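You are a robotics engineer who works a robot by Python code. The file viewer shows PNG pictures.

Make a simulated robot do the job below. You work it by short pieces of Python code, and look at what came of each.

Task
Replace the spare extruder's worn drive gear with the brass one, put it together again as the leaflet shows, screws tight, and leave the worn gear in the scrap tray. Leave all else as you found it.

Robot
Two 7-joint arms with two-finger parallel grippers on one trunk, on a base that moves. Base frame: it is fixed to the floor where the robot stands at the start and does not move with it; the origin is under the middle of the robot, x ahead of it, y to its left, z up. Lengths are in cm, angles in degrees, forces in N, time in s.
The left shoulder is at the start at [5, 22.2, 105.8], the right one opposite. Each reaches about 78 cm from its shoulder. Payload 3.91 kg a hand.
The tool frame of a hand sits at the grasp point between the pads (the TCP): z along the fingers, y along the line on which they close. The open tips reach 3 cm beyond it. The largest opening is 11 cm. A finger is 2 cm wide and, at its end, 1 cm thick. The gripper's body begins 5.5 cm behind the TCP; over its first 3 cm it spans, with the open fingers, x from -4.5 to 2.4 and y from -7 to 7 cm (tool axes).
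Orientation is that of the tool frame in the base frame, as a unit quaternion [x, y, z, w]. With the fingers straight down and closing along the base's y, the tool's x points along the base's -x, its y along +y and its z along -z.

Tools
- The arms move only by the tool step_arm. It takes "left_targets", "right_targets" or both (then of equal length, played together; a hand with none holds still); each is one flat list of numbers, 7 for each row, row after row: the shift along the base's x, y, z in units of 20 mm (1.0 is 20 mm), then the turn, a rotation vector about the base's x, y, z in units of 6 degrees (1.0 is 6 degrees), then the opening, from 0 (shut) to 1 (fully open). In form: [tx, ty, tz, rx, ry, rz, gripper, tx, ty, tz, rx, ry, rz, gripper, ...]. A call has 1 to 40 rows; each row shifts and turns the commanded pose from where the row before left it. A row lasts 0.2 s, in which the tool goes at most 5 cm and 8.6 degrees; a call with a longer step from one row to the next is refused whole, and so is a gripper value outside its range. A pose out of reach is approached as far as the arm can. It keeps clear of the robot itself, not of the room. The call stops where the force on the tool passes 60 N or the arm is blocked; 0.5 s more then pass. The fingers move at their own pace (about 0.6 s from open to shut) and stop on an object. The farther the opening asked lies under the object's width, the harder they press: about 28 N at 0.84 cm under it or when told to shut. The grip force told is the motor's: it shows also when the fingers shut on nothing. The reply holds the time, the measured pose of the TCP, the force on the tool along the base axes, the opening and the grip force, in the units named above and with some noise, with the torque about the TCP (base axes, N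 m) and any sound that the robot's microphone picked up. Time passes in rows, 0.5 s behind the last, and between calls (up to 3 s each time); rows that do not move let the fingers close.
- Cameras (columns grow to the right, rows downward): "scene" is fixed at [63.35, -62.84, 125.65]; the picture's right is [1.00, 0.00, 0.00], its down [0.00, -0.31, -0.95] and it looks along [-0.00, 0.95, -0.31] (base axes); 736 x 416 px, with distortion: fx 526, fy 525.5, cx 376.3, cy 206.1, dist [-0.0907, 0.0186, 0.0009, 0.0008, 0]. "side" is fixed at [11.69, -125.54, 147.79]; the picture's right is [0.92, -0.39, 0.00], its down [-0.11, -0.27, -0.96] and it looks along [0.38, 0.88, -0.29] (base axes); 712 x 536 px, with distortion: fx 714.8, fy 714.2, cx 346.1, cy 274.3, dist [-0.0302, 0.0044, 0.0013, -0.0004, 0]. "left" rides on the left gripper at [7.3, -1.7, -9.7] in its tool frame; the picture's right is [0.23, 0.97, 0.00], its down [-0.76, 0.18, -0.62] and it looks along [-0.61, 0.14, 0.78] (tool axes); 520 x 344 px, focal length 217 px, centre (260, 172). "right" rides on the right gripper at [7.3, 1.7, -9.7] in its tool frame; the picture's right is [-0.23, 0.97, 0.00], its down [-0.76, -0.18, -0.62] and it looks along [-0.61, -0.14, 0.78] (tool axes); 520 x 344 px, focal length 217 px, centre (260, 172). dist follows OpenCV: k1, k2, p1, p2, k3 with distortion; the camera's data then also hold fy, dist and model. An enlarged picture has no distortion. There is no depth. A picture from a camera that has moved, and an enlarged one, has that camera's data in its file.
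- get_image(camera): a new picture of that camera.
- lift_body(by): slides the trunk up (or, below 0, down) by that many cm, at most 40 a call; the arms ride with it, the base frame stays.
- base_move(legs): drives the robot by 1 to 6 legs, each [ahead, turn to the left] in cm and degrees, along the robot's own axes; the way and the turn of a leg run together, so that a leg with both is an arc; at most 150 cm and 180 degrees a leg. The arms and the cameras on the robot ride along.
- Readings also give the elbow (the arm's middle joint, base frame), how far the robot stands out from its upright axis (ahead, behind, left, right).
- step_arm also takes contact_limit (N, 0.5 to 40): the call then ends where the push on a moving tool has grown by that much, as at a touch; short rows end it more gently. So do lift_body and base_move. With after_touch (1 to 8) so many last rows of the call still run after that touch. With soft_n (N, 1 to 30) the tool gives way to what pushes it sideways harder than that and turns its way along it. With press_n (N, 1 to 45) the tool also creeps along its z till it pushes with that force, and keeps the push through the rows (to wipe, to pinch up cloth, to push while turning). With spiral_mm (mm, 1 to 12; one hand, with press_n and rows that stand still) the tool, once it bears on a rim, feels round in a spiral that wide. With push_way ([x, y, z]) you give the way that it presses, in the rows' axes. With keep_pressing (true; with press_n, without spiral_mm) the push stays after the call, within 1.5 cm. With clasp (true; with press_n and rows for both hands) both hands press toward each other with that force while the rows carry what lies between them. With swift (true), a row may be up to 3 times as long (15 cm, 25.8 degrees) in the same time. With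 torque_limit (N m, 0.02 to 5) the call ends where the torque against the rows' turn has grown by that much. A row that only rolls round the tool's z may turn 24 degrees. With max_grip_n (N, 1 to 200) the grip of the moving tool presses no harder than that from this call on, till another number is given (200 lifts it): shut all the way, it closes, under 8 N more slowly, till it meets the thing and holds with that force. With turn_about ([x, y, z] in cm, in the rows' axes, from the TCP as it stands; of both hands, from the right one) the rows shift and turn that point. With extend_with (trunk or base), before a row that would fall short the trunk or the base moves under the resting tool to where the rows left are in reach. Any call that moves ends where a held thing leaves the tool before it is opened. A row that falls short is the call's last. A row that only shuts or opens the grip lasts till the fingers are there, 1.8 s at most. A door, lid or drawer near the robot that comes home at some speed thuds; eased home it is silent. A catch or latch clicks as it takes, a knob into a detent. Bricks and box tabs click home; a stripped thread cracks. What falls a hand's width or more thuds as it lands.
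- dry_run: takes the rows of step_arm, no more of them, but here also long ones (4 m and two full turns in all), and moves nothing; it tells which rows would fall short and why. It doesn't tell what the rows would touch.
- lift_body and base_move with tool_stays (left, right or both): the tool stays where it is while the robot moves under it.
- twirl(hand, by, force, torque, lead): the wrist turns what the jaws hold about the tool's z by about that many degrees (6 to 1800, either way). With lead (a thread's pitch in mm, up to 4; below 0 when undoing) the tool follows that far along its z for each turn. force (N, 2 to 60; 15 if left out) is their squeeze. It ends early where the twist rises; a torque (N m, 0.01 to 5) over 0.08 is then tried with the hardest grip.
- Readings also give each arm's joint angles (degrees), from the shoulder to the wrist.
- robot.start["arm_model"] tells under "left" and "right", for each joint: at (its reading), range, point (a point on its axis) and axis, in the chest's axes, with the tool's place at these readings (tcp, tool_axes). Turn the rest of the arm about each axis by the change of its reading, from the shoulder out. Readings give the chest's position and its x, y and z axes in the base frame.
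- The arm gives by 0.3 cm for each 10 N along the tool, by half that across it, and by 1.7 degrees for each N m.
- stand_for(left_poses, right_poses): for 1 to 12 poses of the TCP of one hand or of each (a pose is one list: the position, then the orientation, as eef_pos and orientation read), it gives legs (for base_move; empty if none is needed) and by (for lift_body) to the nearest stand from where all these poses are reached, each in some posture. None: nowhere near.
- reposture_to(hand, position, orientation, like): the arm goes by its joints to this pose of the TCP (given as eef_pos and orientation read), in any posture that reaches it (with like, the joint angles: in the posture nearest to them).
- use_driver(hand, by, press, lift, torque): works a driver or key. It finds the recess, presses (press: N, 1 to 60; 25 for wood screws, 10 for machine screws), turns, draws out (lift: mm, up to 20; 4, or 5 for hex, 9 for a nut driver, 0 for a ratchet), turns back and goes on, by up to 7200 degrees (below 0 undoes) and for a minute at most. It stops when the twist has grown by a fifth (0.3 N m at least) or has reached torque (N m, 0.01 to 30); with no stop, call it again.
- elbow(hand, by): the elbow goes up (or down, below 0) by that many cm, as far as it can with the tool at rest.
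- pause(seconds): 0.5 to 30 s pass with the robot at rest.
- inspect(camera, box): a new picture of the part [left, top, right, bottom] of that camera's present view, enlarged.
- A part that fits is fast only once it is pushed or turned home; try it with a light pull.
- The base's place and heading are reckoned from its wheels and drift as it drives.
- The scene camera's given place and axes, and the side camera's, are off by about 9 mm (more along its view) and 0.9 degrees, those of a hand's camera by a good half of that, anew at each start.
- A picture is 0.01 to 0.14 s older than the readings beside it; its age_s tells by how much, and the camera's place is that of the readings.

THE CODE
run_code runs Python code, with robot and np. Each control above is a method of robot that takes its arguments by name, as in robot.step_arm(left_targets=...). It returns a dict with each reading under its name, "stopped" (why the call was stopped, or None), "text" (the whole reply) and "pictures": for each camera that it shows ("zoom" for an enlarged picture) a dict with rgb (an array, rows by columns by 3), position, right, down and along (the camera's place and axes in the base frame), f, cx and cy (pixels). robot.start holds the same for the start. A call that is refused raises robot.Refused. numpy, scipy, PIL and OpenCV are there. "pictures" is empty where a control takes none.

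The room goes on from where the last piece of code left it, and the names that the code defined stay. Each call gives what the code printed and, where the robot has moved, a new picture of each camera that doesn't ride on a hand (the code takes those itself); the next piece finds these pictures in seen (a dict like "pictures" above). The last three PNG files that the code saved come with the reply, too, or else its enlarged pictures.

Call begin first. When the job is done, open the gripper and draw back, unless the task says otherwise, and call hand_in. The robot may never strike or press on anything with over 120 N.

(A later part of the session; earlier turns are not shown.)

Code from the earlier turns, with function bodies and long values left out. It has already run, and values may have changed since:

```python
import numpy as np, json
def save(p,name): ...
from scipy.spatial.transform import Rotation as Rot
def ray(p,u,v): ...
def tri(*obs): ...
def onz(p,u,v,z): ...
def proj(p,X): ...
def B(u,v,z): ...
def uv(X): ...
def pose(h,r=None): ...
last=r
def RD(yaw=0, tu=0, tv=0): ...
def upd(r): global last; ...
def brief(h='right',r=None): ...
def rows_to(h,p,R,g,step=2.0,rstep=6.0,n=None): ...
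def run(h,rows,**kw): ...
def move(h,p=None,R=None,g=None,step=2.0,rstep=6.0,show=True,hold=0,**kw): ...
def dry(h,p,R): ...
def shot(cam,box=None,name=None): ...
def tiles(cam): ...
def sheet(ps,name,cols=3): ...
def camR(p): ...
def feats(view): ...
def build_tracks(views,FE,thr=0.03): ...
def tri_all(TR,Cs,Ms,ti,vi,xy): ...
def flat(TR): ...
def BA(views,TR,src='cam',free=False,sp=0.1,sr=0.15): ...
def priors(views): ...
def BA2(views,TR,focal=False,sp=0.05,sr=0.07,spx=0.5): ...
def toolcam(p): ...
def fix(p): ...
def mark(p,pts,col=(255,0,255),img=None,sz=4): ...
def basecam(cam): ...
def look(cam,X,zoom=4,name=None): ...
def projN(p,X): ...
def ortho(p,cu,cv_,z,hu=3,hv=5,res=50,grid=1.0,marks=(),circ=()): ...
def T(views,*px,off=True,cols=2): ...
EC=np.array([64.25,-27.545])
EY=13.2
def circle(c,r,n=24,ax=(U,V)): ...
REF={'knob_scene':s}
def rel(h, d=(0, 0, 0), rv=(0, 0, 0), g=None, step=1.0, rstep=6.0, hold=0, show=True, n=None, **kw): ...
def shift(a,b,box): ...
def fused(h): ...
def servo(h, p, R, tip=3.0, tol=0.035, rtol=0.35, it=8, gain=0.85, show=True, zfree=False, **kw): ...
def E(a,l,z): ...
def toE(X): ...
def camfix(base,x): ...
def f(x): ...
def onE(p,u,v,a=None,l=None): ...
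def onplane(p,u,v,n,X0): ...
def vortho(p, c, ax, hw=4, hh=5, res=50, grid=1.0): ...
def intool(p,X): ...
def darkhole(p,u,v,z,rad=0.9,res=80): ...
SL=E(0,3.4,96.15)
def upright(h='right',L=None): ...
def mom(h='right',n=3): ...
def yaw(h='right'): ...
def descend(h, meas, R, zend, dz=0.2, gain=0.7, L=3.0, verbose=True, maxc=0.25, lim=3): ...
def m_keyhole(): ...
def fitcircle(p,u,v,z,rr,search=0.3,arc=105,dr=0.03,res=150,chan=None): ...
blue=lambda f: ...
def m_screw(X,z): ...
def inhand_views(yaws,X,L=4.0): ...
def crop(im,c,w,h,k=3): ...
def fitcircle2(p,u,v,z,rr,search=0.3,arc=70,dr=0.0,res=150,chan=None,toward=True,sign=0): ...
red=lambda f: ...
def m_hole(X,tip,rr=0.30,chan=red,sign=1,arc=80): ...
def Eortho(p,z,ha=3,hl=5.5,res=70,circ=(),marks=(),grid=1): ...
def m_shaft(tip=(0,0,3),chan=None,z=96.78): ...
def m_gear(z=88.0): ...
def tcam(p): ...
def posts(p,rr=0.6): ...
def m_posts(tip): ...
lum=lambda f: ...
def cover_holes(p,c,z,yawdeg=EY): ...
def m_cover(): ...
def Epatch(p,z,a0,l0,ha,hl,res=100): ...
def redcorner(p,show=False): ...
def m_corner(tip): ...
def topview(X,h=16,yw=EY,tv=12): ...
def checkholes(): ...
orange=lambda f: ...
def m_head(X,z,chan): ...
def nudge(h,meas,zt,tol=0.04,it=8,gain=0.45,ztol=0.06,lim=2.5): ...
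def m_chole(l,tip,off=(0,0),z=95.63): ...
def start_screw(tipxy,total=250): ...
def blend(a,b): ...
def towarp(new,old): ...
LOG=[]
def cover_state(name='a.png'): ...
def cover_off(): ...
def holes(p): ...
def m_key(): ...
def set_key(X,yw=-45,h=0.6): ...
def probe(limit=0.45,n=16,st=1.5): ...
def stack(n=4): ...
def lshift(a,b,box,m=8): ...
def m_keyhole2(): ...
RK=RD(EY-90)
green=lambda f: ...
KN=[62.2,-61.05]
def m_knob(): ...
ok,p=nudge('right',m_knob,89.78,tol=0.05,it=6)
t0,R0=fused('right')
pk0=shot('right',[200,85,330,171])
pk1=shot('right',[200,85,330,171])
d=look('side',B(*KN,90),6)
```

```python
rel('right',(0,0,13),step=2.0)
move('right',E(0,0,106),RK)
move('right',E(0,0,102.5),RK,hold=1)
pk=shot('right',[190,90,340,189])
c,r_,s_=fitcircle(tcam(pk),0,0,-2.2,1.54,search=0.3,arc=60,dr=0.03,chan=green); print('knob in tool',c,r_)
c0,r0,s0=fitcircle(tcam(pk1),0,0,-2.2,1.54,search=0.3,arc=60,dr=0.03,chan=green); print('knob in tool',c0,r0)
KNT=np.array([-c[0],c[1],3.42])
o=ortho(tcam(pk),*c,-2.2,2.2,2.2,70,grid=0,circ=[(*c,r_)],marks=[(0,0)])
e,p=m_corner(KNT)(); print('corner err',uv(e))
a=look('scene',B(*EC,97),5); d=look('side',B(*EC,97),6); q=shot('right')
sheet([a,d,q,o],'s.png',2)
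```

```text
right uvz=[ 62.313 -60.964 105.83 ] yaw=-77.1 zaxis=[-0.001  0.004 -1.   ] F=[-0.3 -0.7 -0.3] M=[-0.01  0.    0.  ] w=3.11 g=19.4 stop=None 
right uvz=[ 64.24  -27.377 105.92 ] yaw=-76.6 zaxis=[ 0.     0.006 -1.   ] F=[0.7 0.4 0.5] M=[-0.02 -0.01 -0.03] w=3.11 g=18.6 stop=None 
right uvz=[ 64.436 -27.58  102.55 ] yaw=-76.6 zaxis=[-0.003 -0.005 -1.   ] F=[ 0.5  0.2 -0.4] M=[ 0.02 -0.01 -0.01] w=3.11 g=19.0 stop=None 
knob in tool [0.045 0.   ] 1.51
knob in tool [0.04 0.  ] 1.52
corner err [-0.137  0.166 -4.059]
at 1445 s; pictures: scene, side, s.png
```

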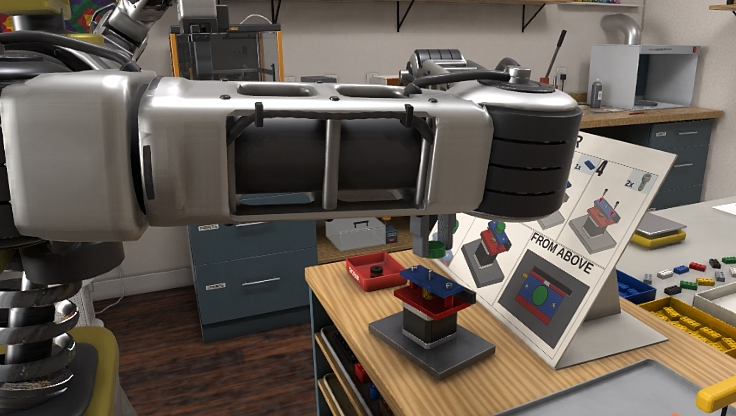

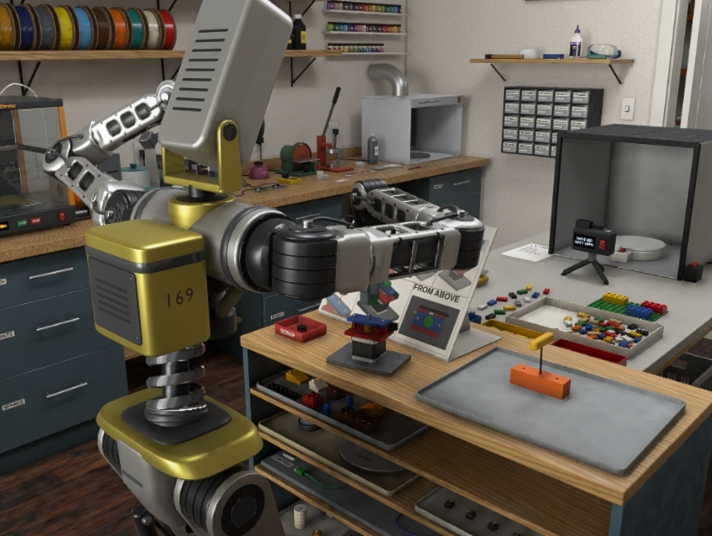

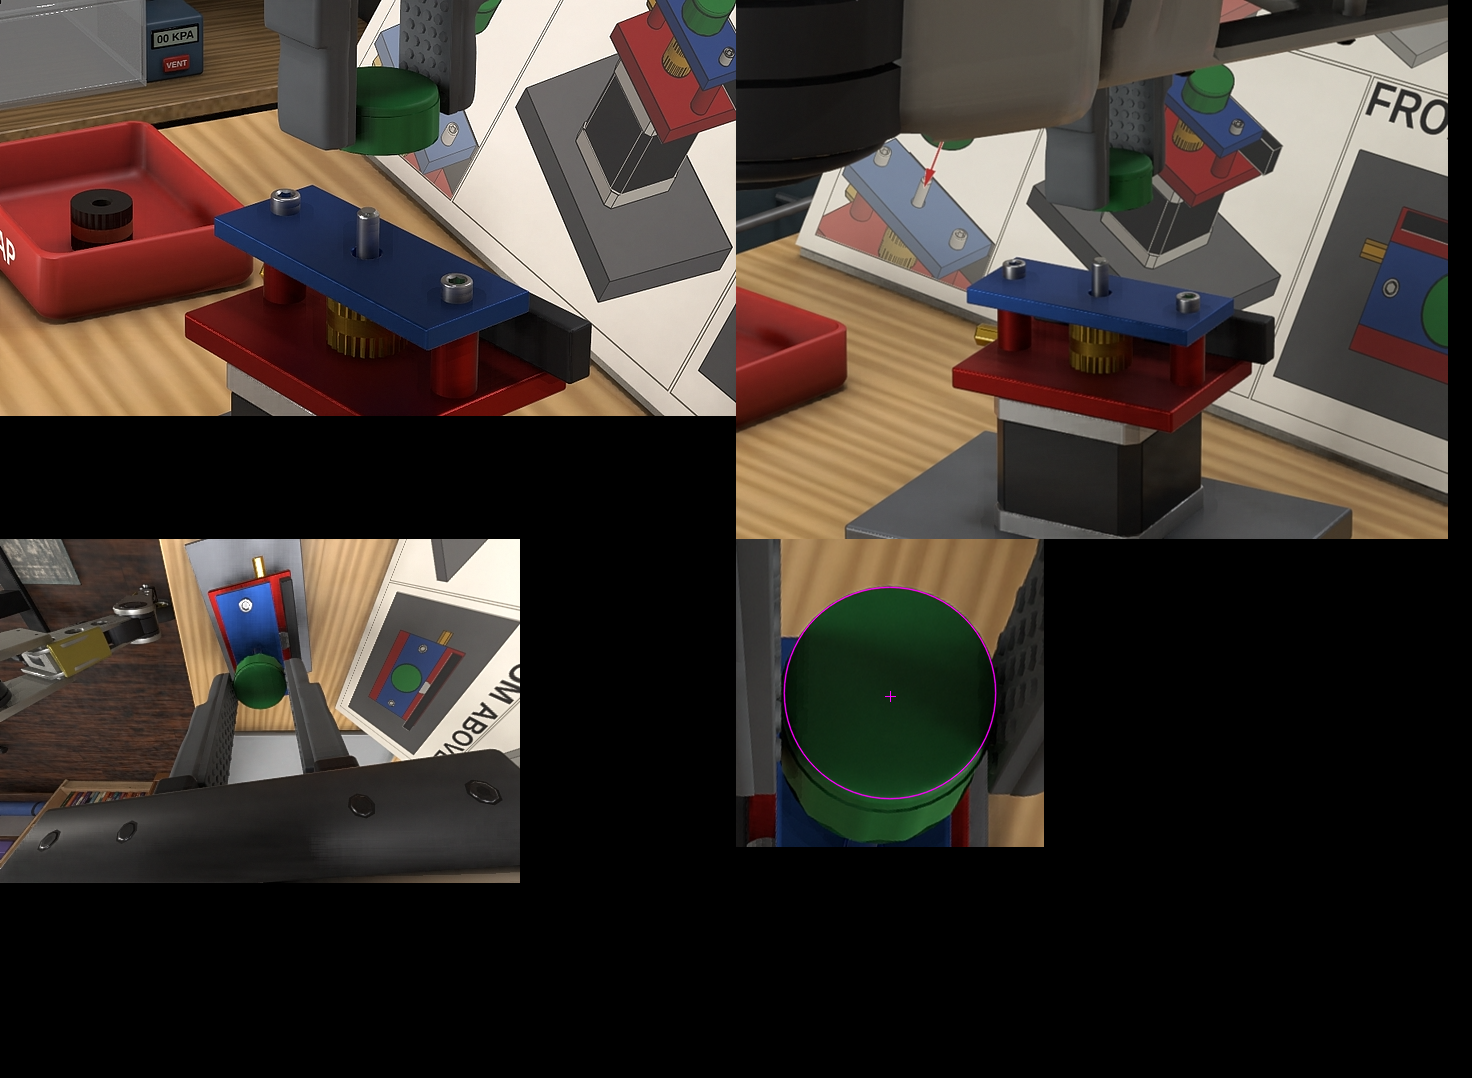

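```python
KNT=np.array([-0.02,0,3.42])
e,p=descend('right',m_corner(KNT),RK,100.55,dz=0.2,gain=0.55,L=3.4)
a=look('scene',B(*EC,97),6); d=look('side',B(*EC,97),6)
ph=look('right',SL,6); c,r_,s_=fitcircle(ph,*uv(SL)[:2],96.1,0.415,dr=0.02); 
tp=ph['tcp2']+ph['R2'].apply(KNT); print('err by screw head',uv(B(*c,96.1)-(SL-E(0,0,96.15))-tp))
o=ortho(ph,*c,96.1,0.9,0.9,120,grid=0,circ=[(*c,r_)])
sheet([a,d,crop(a,(300,110,440,260)) if False else o],'s.png',2)
```

```text
z=102.48 err=[-0.131  0.142] tilt=[ 0.25 -0.21 -0.21]
 z=102.46 err=[-0.083 -0.012] tilt=[ 0.32 -0.15 -0.09]
 z=102.21 err=[0.066 0.068] tilt=[ 0.19 -0.18 -0.2 ]
 z=101.93 err=[ 0.008 -0.01 ] tilt=[ 0.24 -0.17 -0.12]
 z=101.73 err=[-0.037  0.115] tilt=[ 0.23 -0.23 -0.21]
 z=101.57 err=[0.107 0.052] tilt=[ 0.25 -0.19 -0.19]
 z=101.33 err=[ 0.086 -0.041] tilt=[ 0.23 -0.16 -0.17]
 z=101.11 err=[ 0.018 -0.034] tilt=[ 0.26 -0.24 -0.19]
 z=100.88 err=[-0.094 -0.086] tilt=[ 0.28 -0.16 -0.17]
 z=100.56 err=[-0.015  0.014] tilt=[ 0.21 -0.17 -0.11]
err by screw head [-0.029  0.072 -1.039]
at 1451 s; pictures: scene, side, s.png
```

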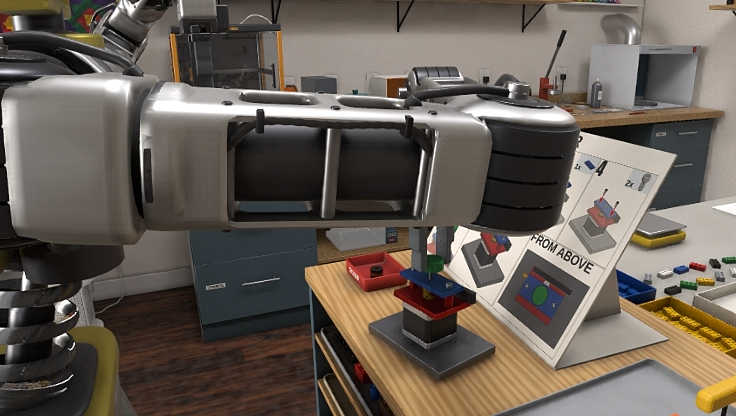

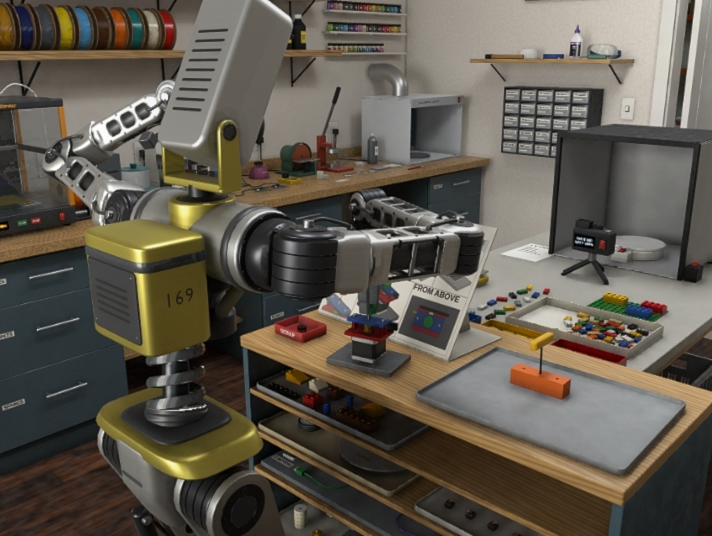

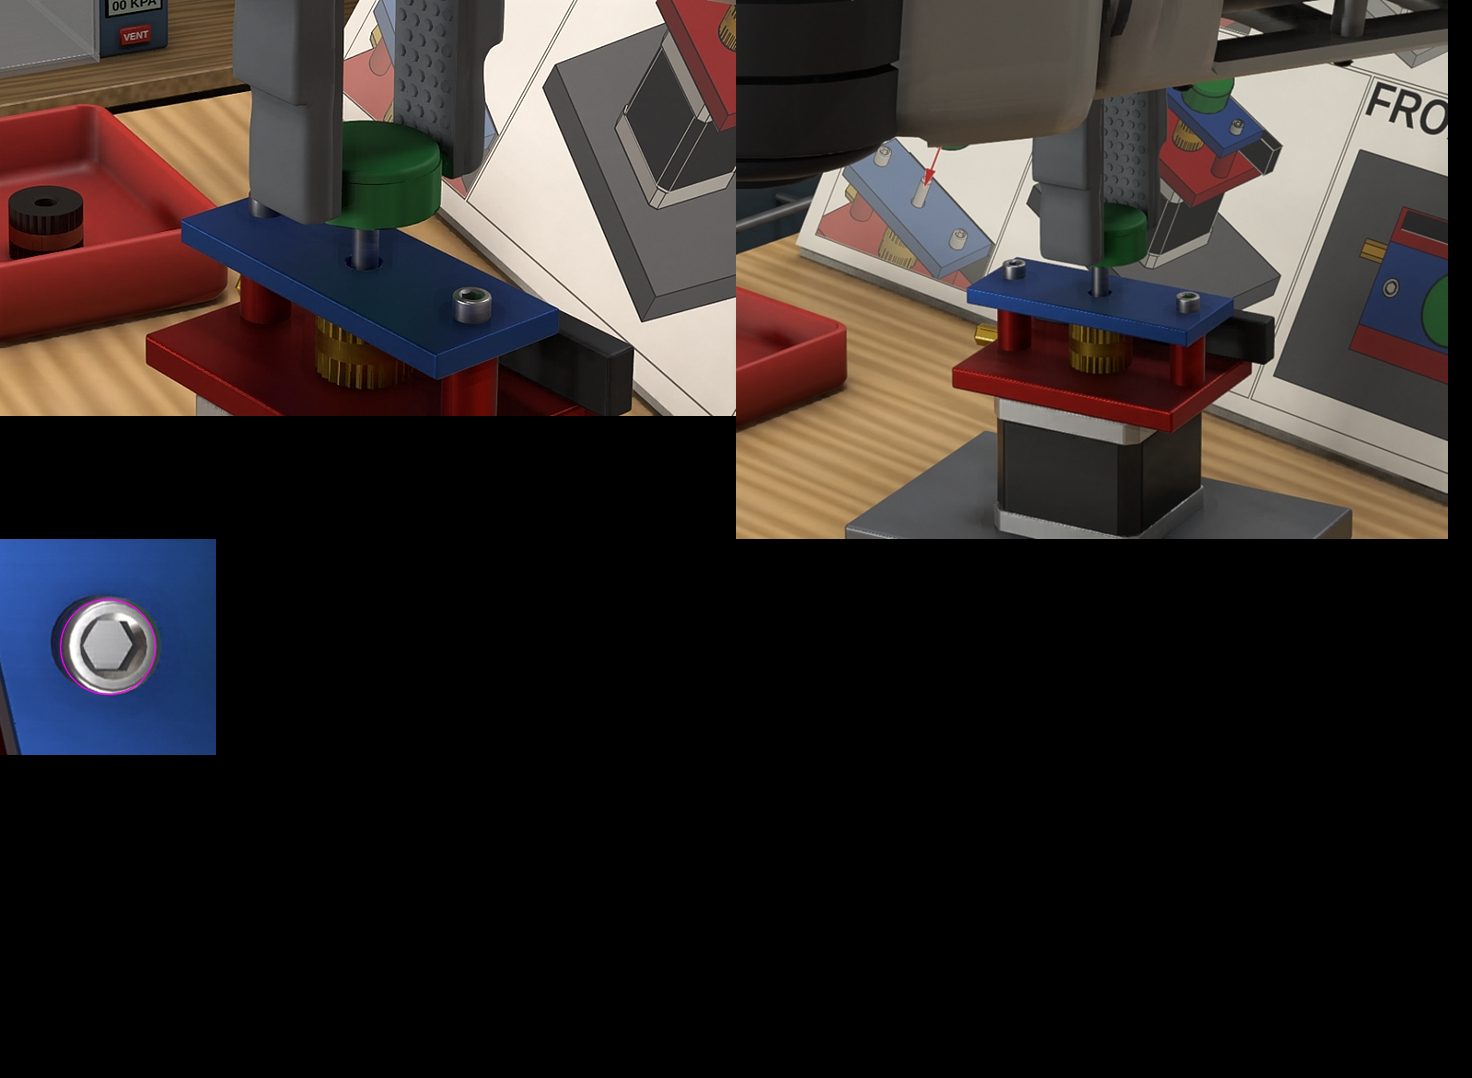

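```python
def m_kn():
    e,p=m_corner(KNT)(); return e+B(-0.005,0.02,0),p
e,p=descend('right',m_kn,RK,99.7,dz=0.13,gain=0.5,L=3.4,lim=3)
brief()
a=look('scene',B(*EC,97),6); d=look('side',B(*EC,97),6); q=shot('right',[200,85,330,171])
sheet([a,d,q,REF['knob_hand']],'s.png',2)
```

```text
z=100.56 err=[-0.02   0.034] tilt=[ 0.21 -0.17 -0.11]
 z=100.56 err=[-0.025  0.032] tilt=[ 0.21 -0.17 -0.16]
 z=100.45 err=[ 0.063 -0.006] tilt=[ 0.27 -0.15 -0.18]
 z=100.30 err=[-0.047  0.015] tilt=[ 0.24 -0.16 -0.21]
 z=100.14 err=[-0.021  0.033] tilt=[ 0.26 -0.09 -0.12]
 z=99.94 err=[0.042 0.004] tilt=[ 0.2  -0.08 -0.14]
 z=99.82 err=[ 0.032 -0.007] tilt=[ 0.22 -0.16 -0.22]
 z=99.77 err=[ 0.015 -0.034] tilt=[ 0.26 -0.14 -0.22]
 z=99.62 err=[-0.021  0.02 ] tilt=[ 0.24 -0.18 -0.23]
right uvz=[ 64.291 -27.409  99.58 ] yaw=-76.6 zaxis=[-0.003 -0.005 -1.   ] F=[-0.2  0.7 -0.3] M=[0.02 0.   0.  ] w=3.11 g=18.5 stop=None
at 1455 s; pictures: scene, side, s.png
```

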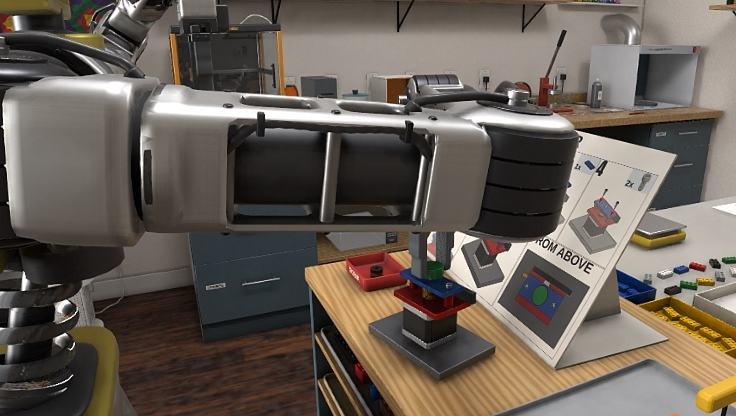

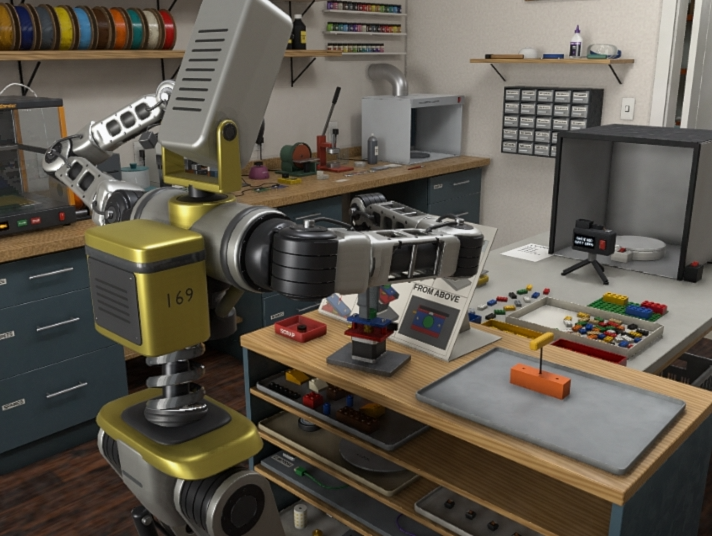

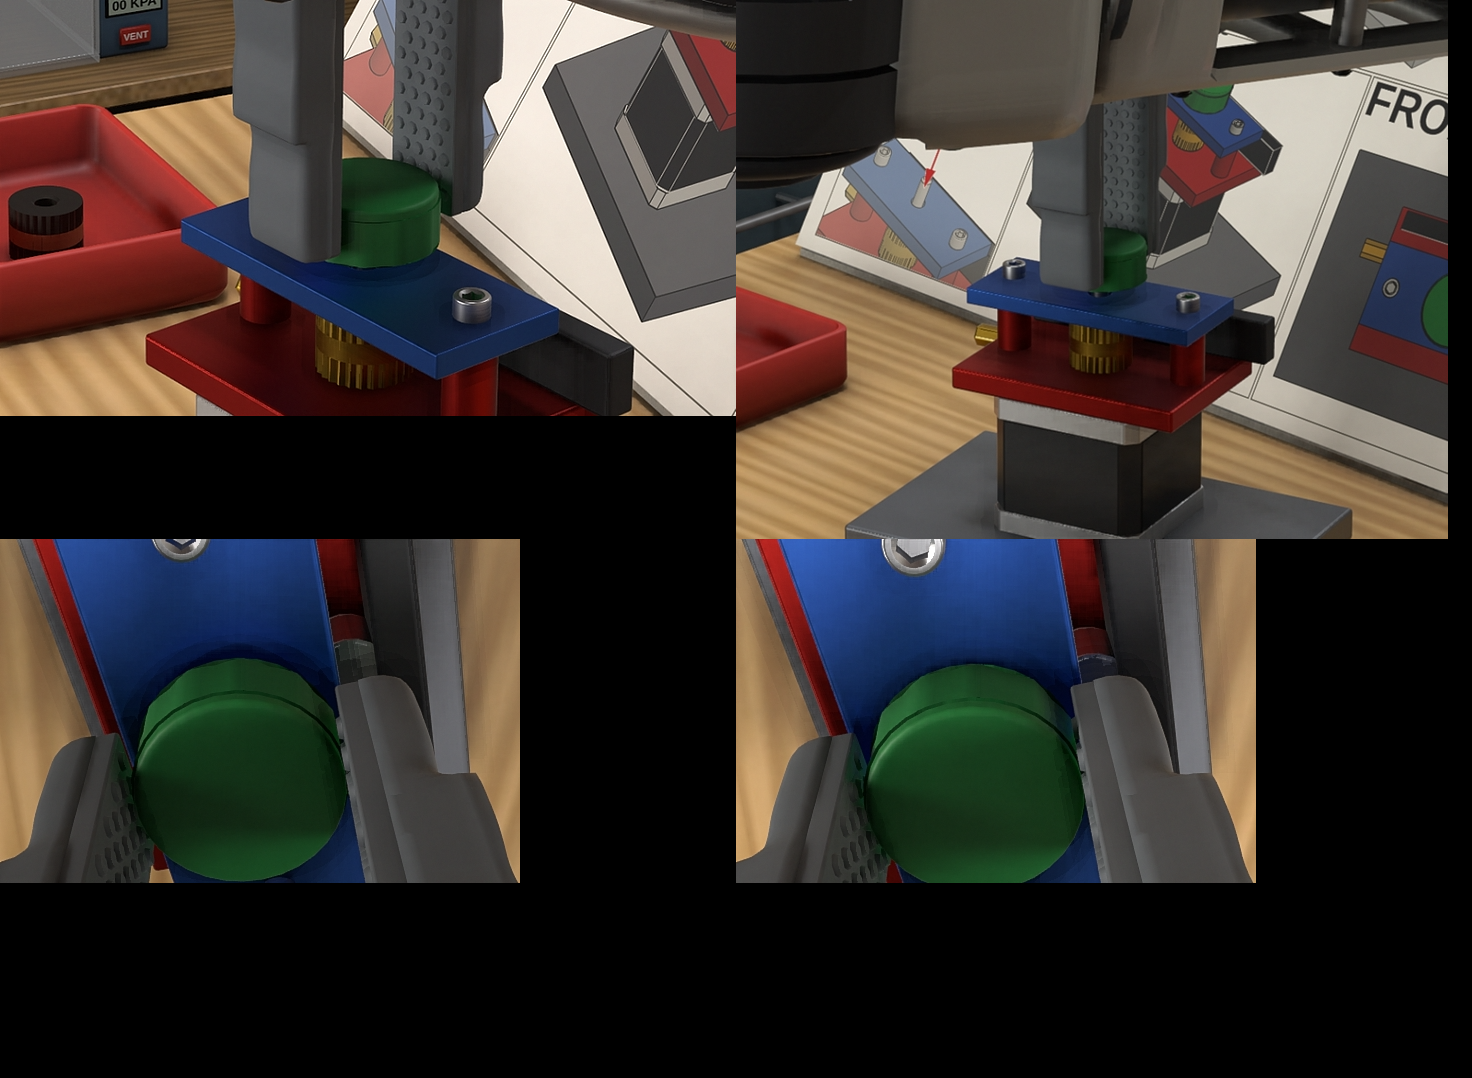

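```python
def snd(r): return [l for l in r['text'].split('\n') if not l.startswith(('left_','right_','trunk','robot x','stands','chest','time'))]
for i in range(6):
    r=rel('right',(0,0,-0.12),step=0.06,hold=2,contact_limit=12); print(snd(r))
    if r['right_force'][2]>7: break
a=look('scene',B(*EC,96),5); q=shot('right',[200,85,330,171])
sheet([a,REF['knob_scene'],q,REF['knob_hand']],'s.png',2)
```

```text
right uvz=[ 64.296 -27.629  99.59 ] yaw=-76.6 zaxis=[-0.005 -0.004 -1.   ] F=[-2.   1.1  0.3] M=[-0.02  0.05  0.  ] w=3.11 g=19.0 stop=None 
["right joints allow a turn about the tool's z of: [210.0, -140.0]"]
right uvz=[ 64.249 -27.457  99.49 ] yaw=-76.6 zaxis=[-0.003 -0.003 -1.   ] F=[-0.2  1.8  0.8] M=[0.08 0.01 0.  ] w=3.11 g=18.7 stop=None 
["right joints allow a turn about the tool's z of: [210.0, -140.0]"]
right uvz=[ 64.278 -27.415  99.46 ] yaw=-76.6 zaxis=[-0.002 -0.004 -1.   ] F=[-0.6  0.1 -0.3] M=[ 0.01 -0.01 -0.02] w=3.11 g=18.9 stop=None 
["right joints allow a turn about the tool's z of: [210.0, -140.0]"]
right uvz=[ 64.163 -27.507  99.3  ] yaw=-76.6 zaxis=[-0.002 -0.004 -1.   ] F=[ 0.1 -0.3  0.7] M=[ 0.   -0.04  0.  ] w=3.11 g=18.6 stop=None 
["right joints allow a turn about the tool's z of: [210.0, -140.0]"]
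right uvz=[ 64.192 -27.541  99.35 ] yaw=-76.7 zaxis=[-0.003 -0.003 -1.   ] F=[-1.2  0.   3.4] M=[0.04 0.01 0.04] w=3.11 g=19.3 stop=None ['heard: snap']
["right joints allow a turn about the tool's z of: [210.0, -140.0]", 'heard: snap']
right uvz=[ 64.192 -27.541  99.35 ] yaw=-76.5 zaxis=[-0.001  0.002 -1.   ] F=[1.2 1.2 6.3] M=[ 0.   -0.02 -0.01] w=3.11 g=18.5 stop=None 
["right joints allow a turn about the tool's z of: [210.0, -140.0]"]
at 1461 s; pictures: scene, side, s.png
```

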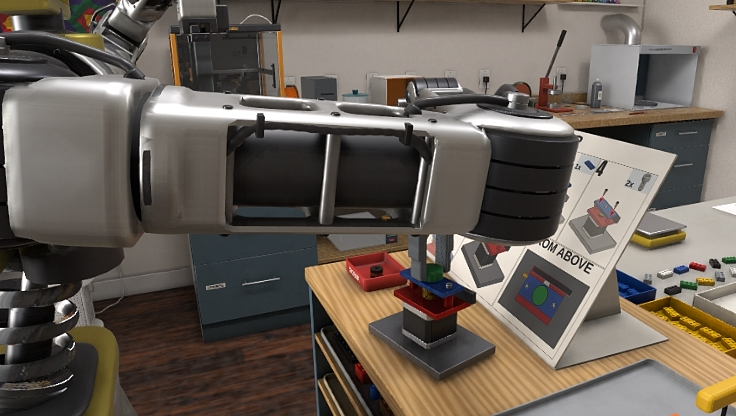

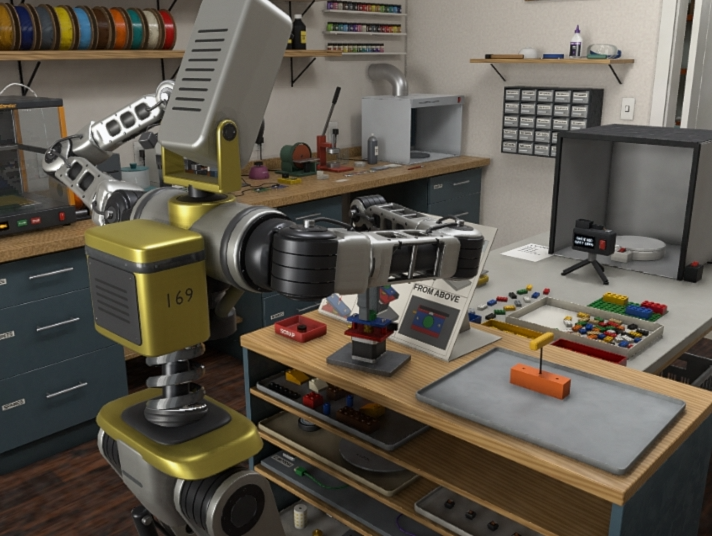

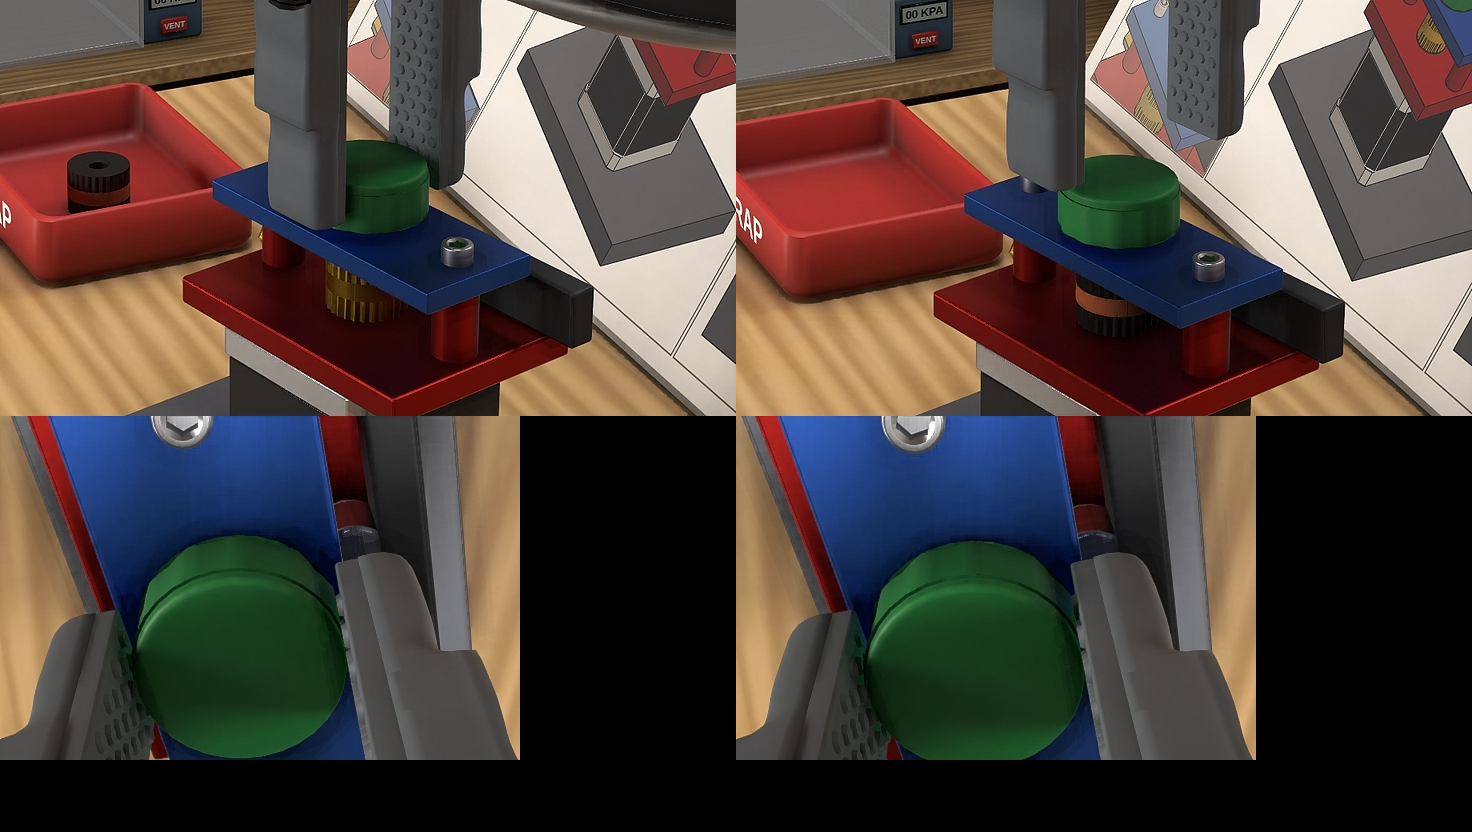

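```python
for i in range(8):
    r=rel('right',(0,0,0.06),hold=3); print(snd(r)[1:])
    if r['right_force'][2]<-1.8: break
a=look('scene',B(*EC,96),5)
r=run('right',[[0]*6+[0]]*2,press_n=5); brief(); print(snd(r))
b=look('scene',B(*EC,96),5)
sheet([a,b],'s.png',2)
```

```text
right uvz=[ 64.192 -27.541  99.35 ] yaw=-76.5 zaxis=[-0.002 -0.001 -1.   ] F=[-0.1 -0.2  6.5] M=[-0.02  0.03  0.  ] w=3.11 g=18.6 stop=None 
[]
right uvz=[ 64.196 -27.532  99.35 ] yaw=-76.5 zaxis=[-0.002 -0.001 -1.   ] F=[-0.7 -1.   6.5] M=[0.01 0.02 0.01] w=3.11 g=19.3 stop=None 
[]
right uvz=[ 64.192 -27.541  99.35 ] yaw=-76.5 zaxis=[-0.001  0.002 -1.   ] F=[0.8 1.4 3.9] M=[ 0.06 -0.04  0.  ] w=3.11 g=19.0 stop=None 
[]
right uvz=[ 64.205 -27.536  99.35 ] yaw=-76.6 zaxis=[-0.003 -0.003 -1.   ] F=[-2.2  1.2  0.5] M=[ 0.06 -0.03 -0.01] w=3.11 g=18.4 stop=None 
[]
right uvz=[ 64.196 -27.532  99.35 ] yaw=-76.6 zaxis=[-0.003 -0.003 -1.   ] F=[-1.2  0.4 -2.1] M=[ 0.06 -0.03  0.01] w=3.11 g=18.8 stop=None 
[]
right uvz=[ 64.192 -27.541  99.34 ] yaw=-76.6 zaxis=[-0.002 -0.004 -1.   ] F=[-0.8 -0.4  3.5] M=[-0.03  0.04 -0.05] w=3.11 g=18.6 stop=None 
["right joints allow a turn about the tool's z of: [210.0, -140.0]"]
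at 1466 s; pictures: scene, side, s.png
```

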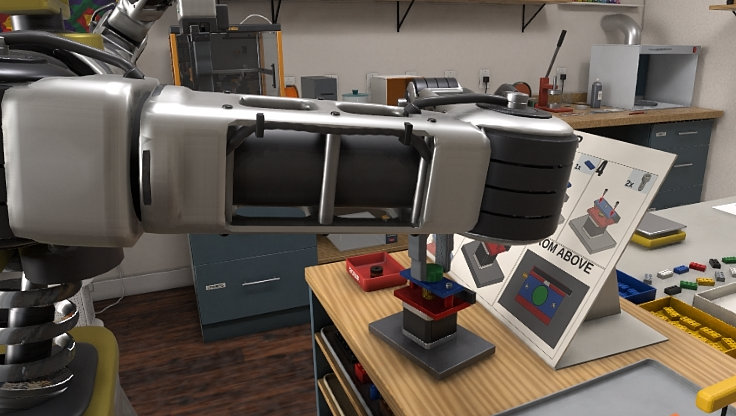

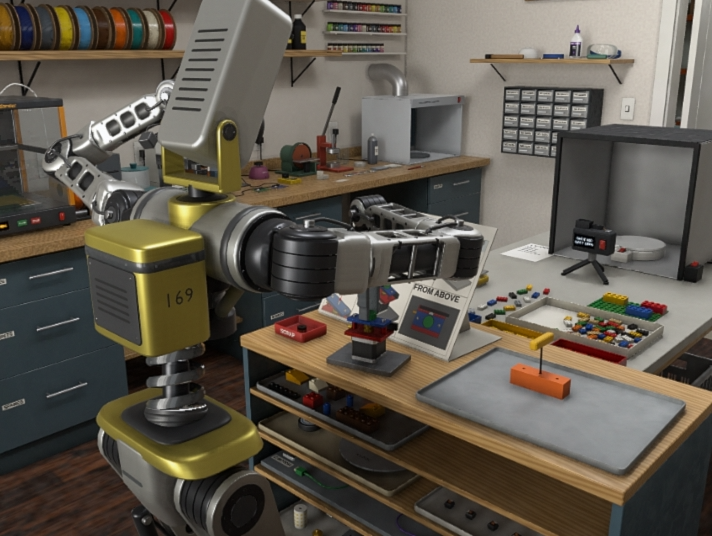

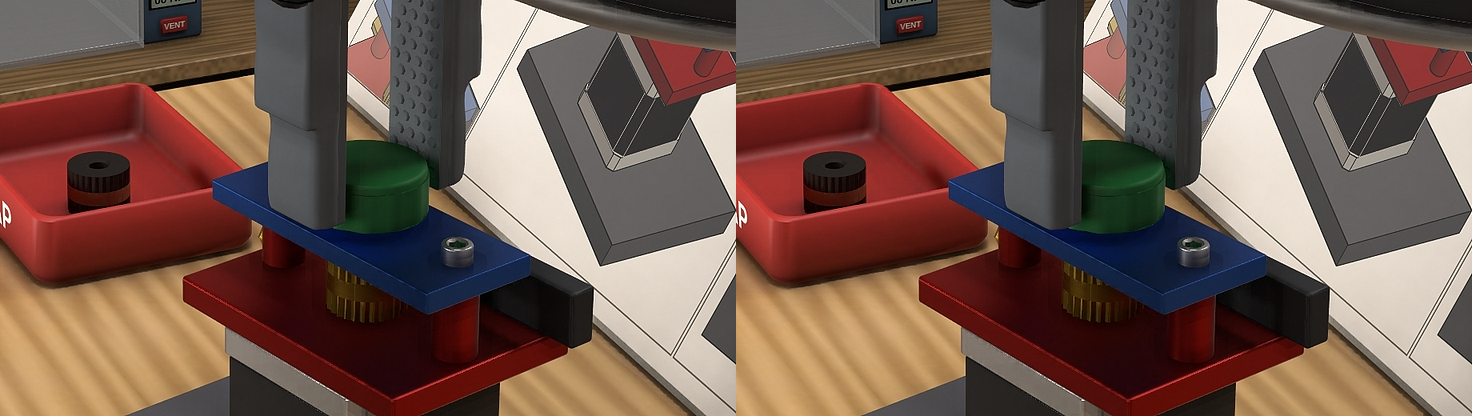

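```python
rel('right',g=0.45,hold=4,max_grip_n=200)
rel('right',(0,0,2),step=0.5,contact_limit=6)
r=rel('right',(0,0,7),step=1.5,g=0.6)
a=towarp(look('scene',B(*EC,96),5),REF['knob_scene'])
print('knob shift px',lshift(REF['knob_scene'],a,(365,190,450,252)),'plate',lshift(REF['knob_scene'],a,(380,380,450,410)) if False else '')
q=look('right',E(0,0,95),2.5); d=look('side',B(*EC,95),6)
sheet([REF['knob_scene'],a,q,d],'s.png',2)
```

```text
right uvz=[ 64.192 -27.541  99.35 ] yaw=-76.6 zaxis=[-0.003 -0.005 -1.   ] F=[-0.3  0.1 -0. ] M=[-0.01  0.    0.03] w=4.88 g=0.2 stop=None 
right uvz=[ 64.149 -27.436 100.82 ] yaw=-76.6 zaxis=[-0.003 -0.005 -1.   ] F=[-0.6  0.2  0.2] M=[ 0.01  0.02 -0.01] w=4.88 g=0.1 stop=None 
right uvz=[ 64.329 -27.447 107.7  ] yaw=-76.6 zaxis=[-0.002 -0.004 -1.   ] F=[ 0.2 -0.8 -1.6] M=[-0.02 -0.05  0.01] w=6.63 g=0.0 stop=None 
knob shift px [0.061 0.294 0.943] plate
at 1471 s; pictures: scene, side, s.png
```

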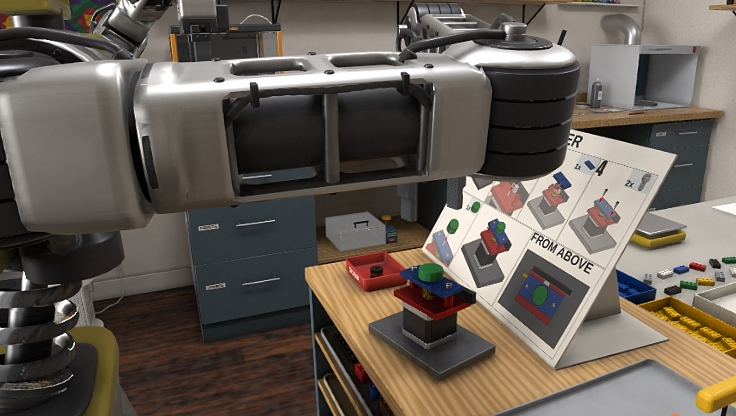

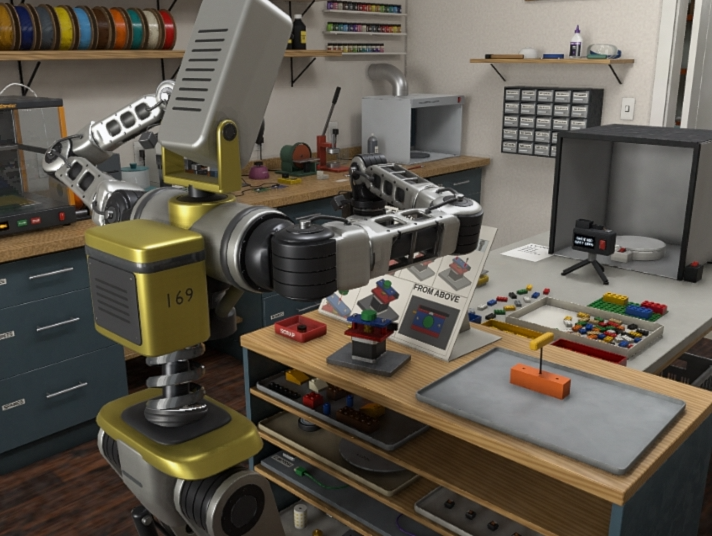

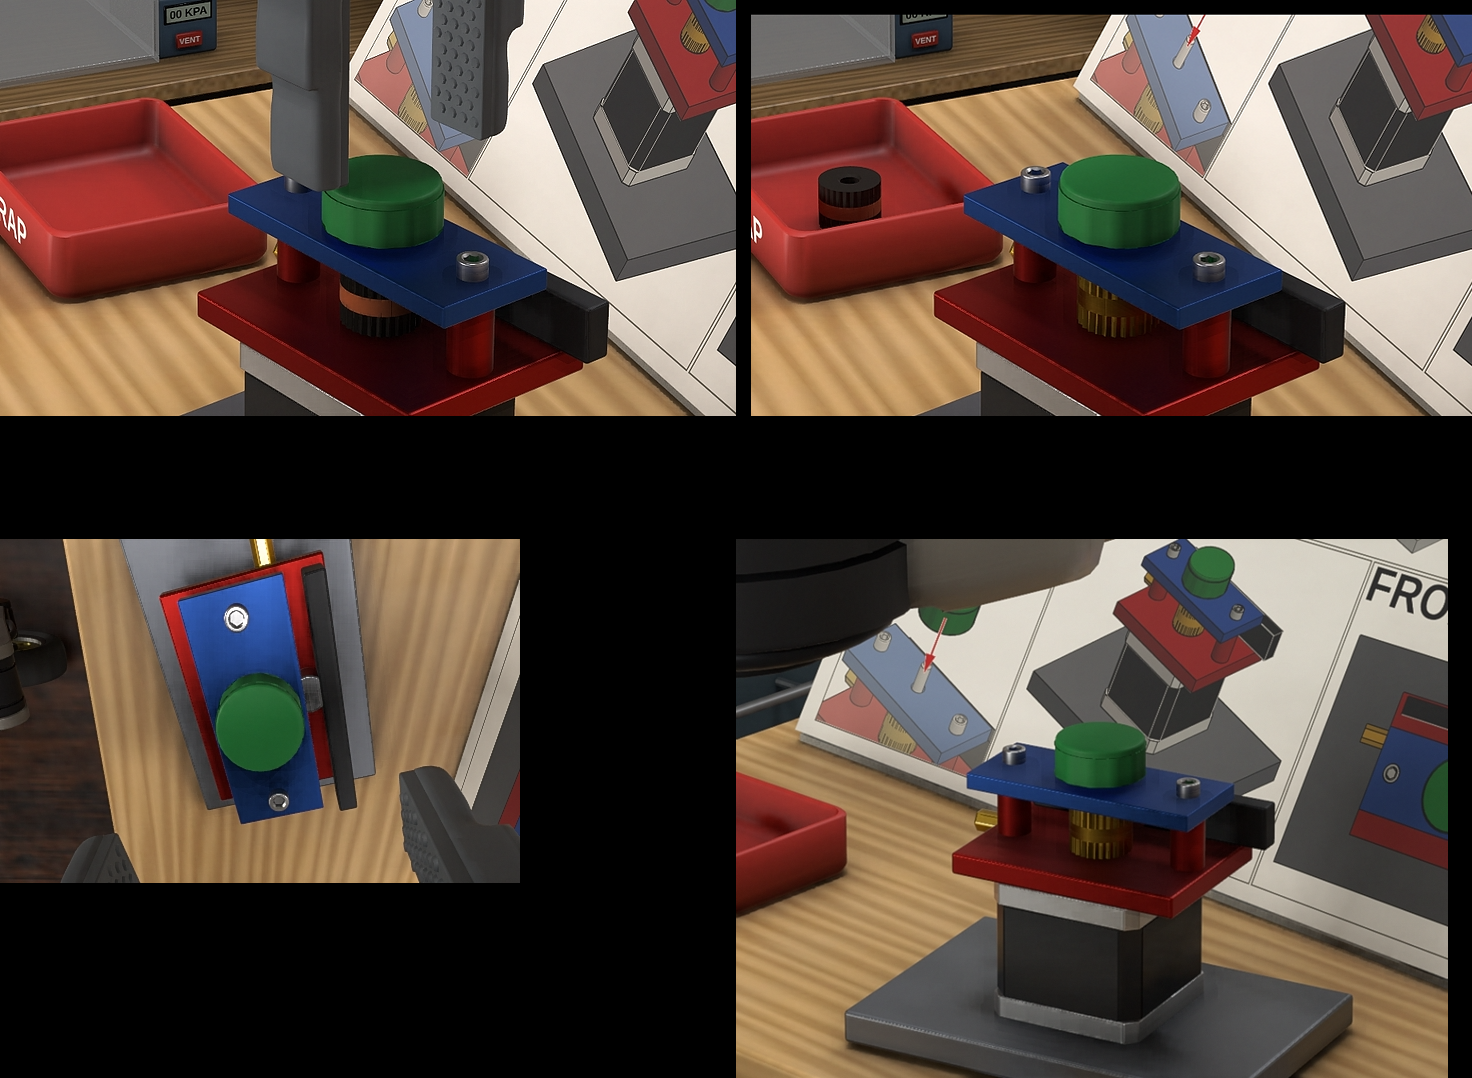

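```python
move('right',E(0,0,116),RD(-60),g=1.0)
tgt=B(52,-50,122)
print(dry('right',tgt,RD(0)))
```

```text
right uvz=[ 64.166 -27.78  116.11 ] yaw=-114.5 zaxis=[ 0.     0.004 -1.   ] F=[-0.6 -0.1  0. ] M=[ 0.02  0.01 -0.01] w=10.99 g=0.0 stop=None 
every row is in reach
at 1473 s; pictures: scene, side
```

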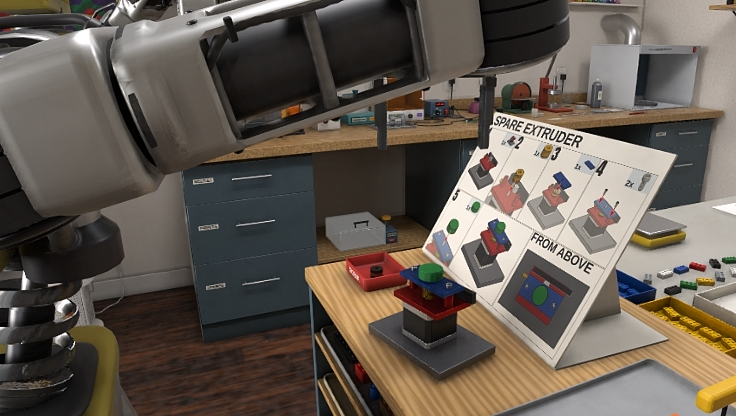

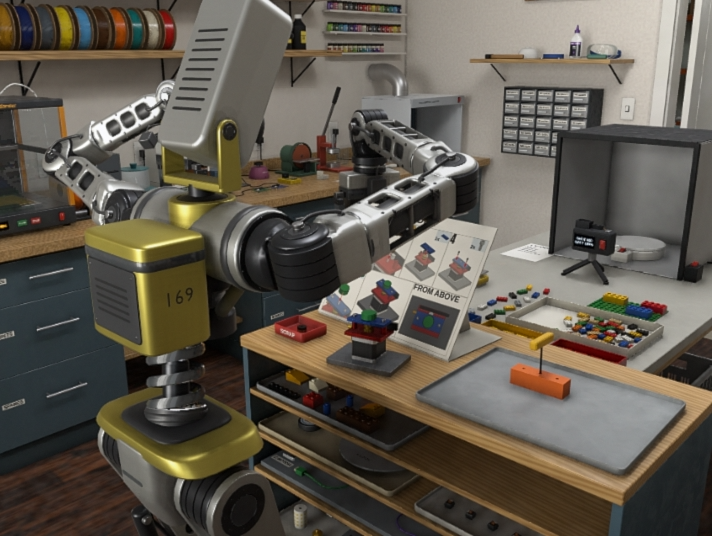

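```python
print(last['text'] if isinstance(last,dict) and 'text' in last else last)
r=robot.pause(seconds=1.0); upd(r); brief(); print(r['text'])
```

```text
time_s: 1472.6
left_eef_pos: [36.94, 16.3, 121.94]
left_orientation: [-0.193, 0.981, 0.0, 0.0]
left_force: [-1.1, -0.8, 0.6]
left_moment: [-0.03, 0.01, -0.01]
left_width: 10.98
left_grip_force: 0.0
left_joint angles: [167.8, 80.2, -115.3, 135.7, -41.8, 115.1, -116.1]
left_elbow: [17.22, 32.28, 127.46]
right_eef_pos: [69.92, -0.5, 116.11]
right_orientation: [0.716, 0.698, 0.001, -0.002]
right_force: [-0.5, -0.3, 0.0]
right_moment: [0.01, 0.02, -0.01]
right_width: 10.99
right_grip_force: 0.0
right_joint angles: [104.1, 10.1, -81.4, 81.1, -77.6, 102.5, 7.2]
right_elbow: [70.5, -28.49, 128.27]
right joints allow a turn about the tool's z of: [170.0, -180.0]
trunk travel left (down, up): [-44.9, 3.4]
robot x, y, heading: [29.81, -17.37, 22.2]
stands out: [50.5, 29.3, 57.7, 31.7]
chest position: [29.79, -17.71, 120.72]
chest axes: [[0.9251, 0.3797, 0.0001], [-0.3797, 0.9251, 0.0], [-0.0001, 0.0, 1.0]]
right uvz=[ 64.173 -27.816 116.07 ] yaw=-114.5 zaxis=[-0.002  0.006 -1.   ] F=[ 0.5 -0.2  0. ] M=[-0.01  0.   -0.02] w=10.99 g=0.0 stop=None 
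time_s: 1473.6
left_eef_pos: [36.95, 16.3, 121.94]
left_orientation: [-0.193, 0.981, -0.001, -0.001]
left_force: [0.2, -0.6, -0.3]
left_mean force: [-0.27, -0.01, -0.05]
left_moment: [0.02, 0.03, 0.0]
left_width: 10.98
left_grip_force: 0.1
left_joint angles: [167.8, 80.2, -115.3, 135.7, -41.8, 115.1, -116.1]
left_elbow: [17.22, 32.28, 127.46]
right_eef_pos: [69.94, -0.53, 116.07]
right_orientation: [0.716, 0.698, 0.0, -0.003]
right_force: [0.5, 0.1, -0.3]
right_mean force: [0.51, 0.04, 0.0]
right_moment: [-0.01, 0.0, -0.02]
right_width: 10.99
right_grip_force: 0.0
right_joint angles: [104.1, 10.2, -81.5, 81.1, -77.7, 102.5, 7.0]
right_elbow: [70.5, -28.49, 128.27]
trunk travel left (down, up): [-44.9, 3.4]
robot x, y, heading: [29.81, -17.37, 22.2]
stands out: [50.5, 29.3, 57.7, 31.7]
chest position: [29.8, -17.71, 120.72]
chest axes: [[0.9251, 0.3797, 0.0], [-0.3797, 0.9251, 0.0], [0.0, 0.0, 1.0]]
at 1474 s; pictures: scene, side
```

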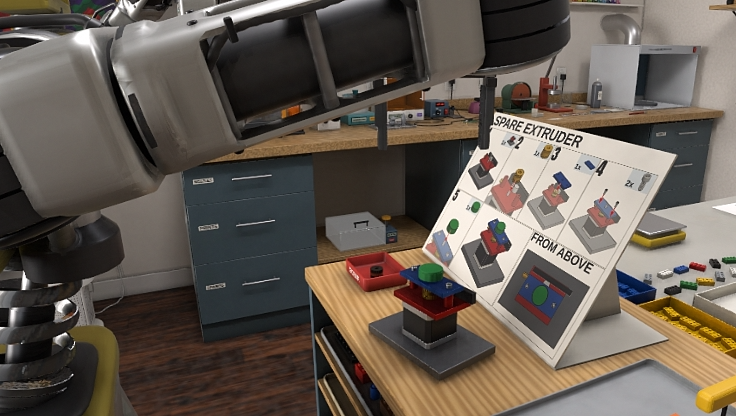

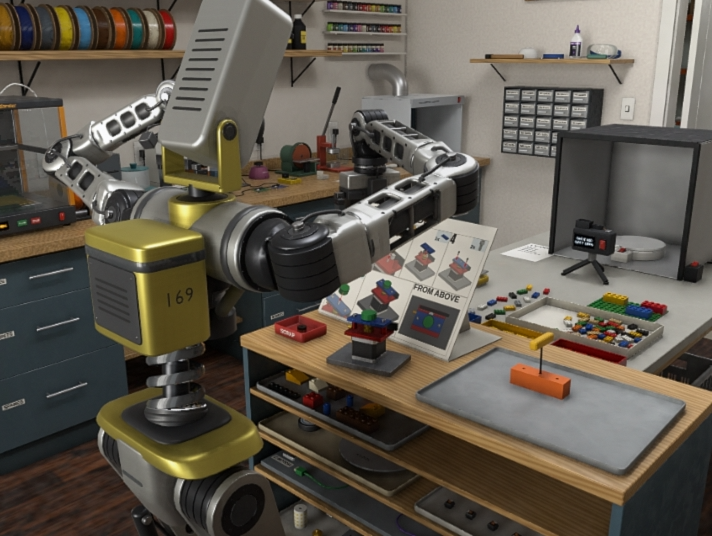

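```python
R0=Rot.from_quat([0,1,0,0])
tgt=B(52,-45,124)
print(dry('right',tgt,RD(-20)))
move('right',tgt,RD(-20),contact_limit=15)
s0=robot.start['pictures']
sc=shot('scene'); sd=shot('side')
sheet([s0['scene'],sc,s0['side'],sd],'s.png',2)
```

```text
every row is in reach
right uvz=[ 51.991 -44.947 124.1  ] yaw=-19.9 zaxis=[ 0.004  0.    -1.   ] F=[ 0.2 -1.   0.9] M=[0.01 0.01 0.02] w=10.99 g=0.0 stop=None
at 1483 s; pictures: scene, side, s.png
```

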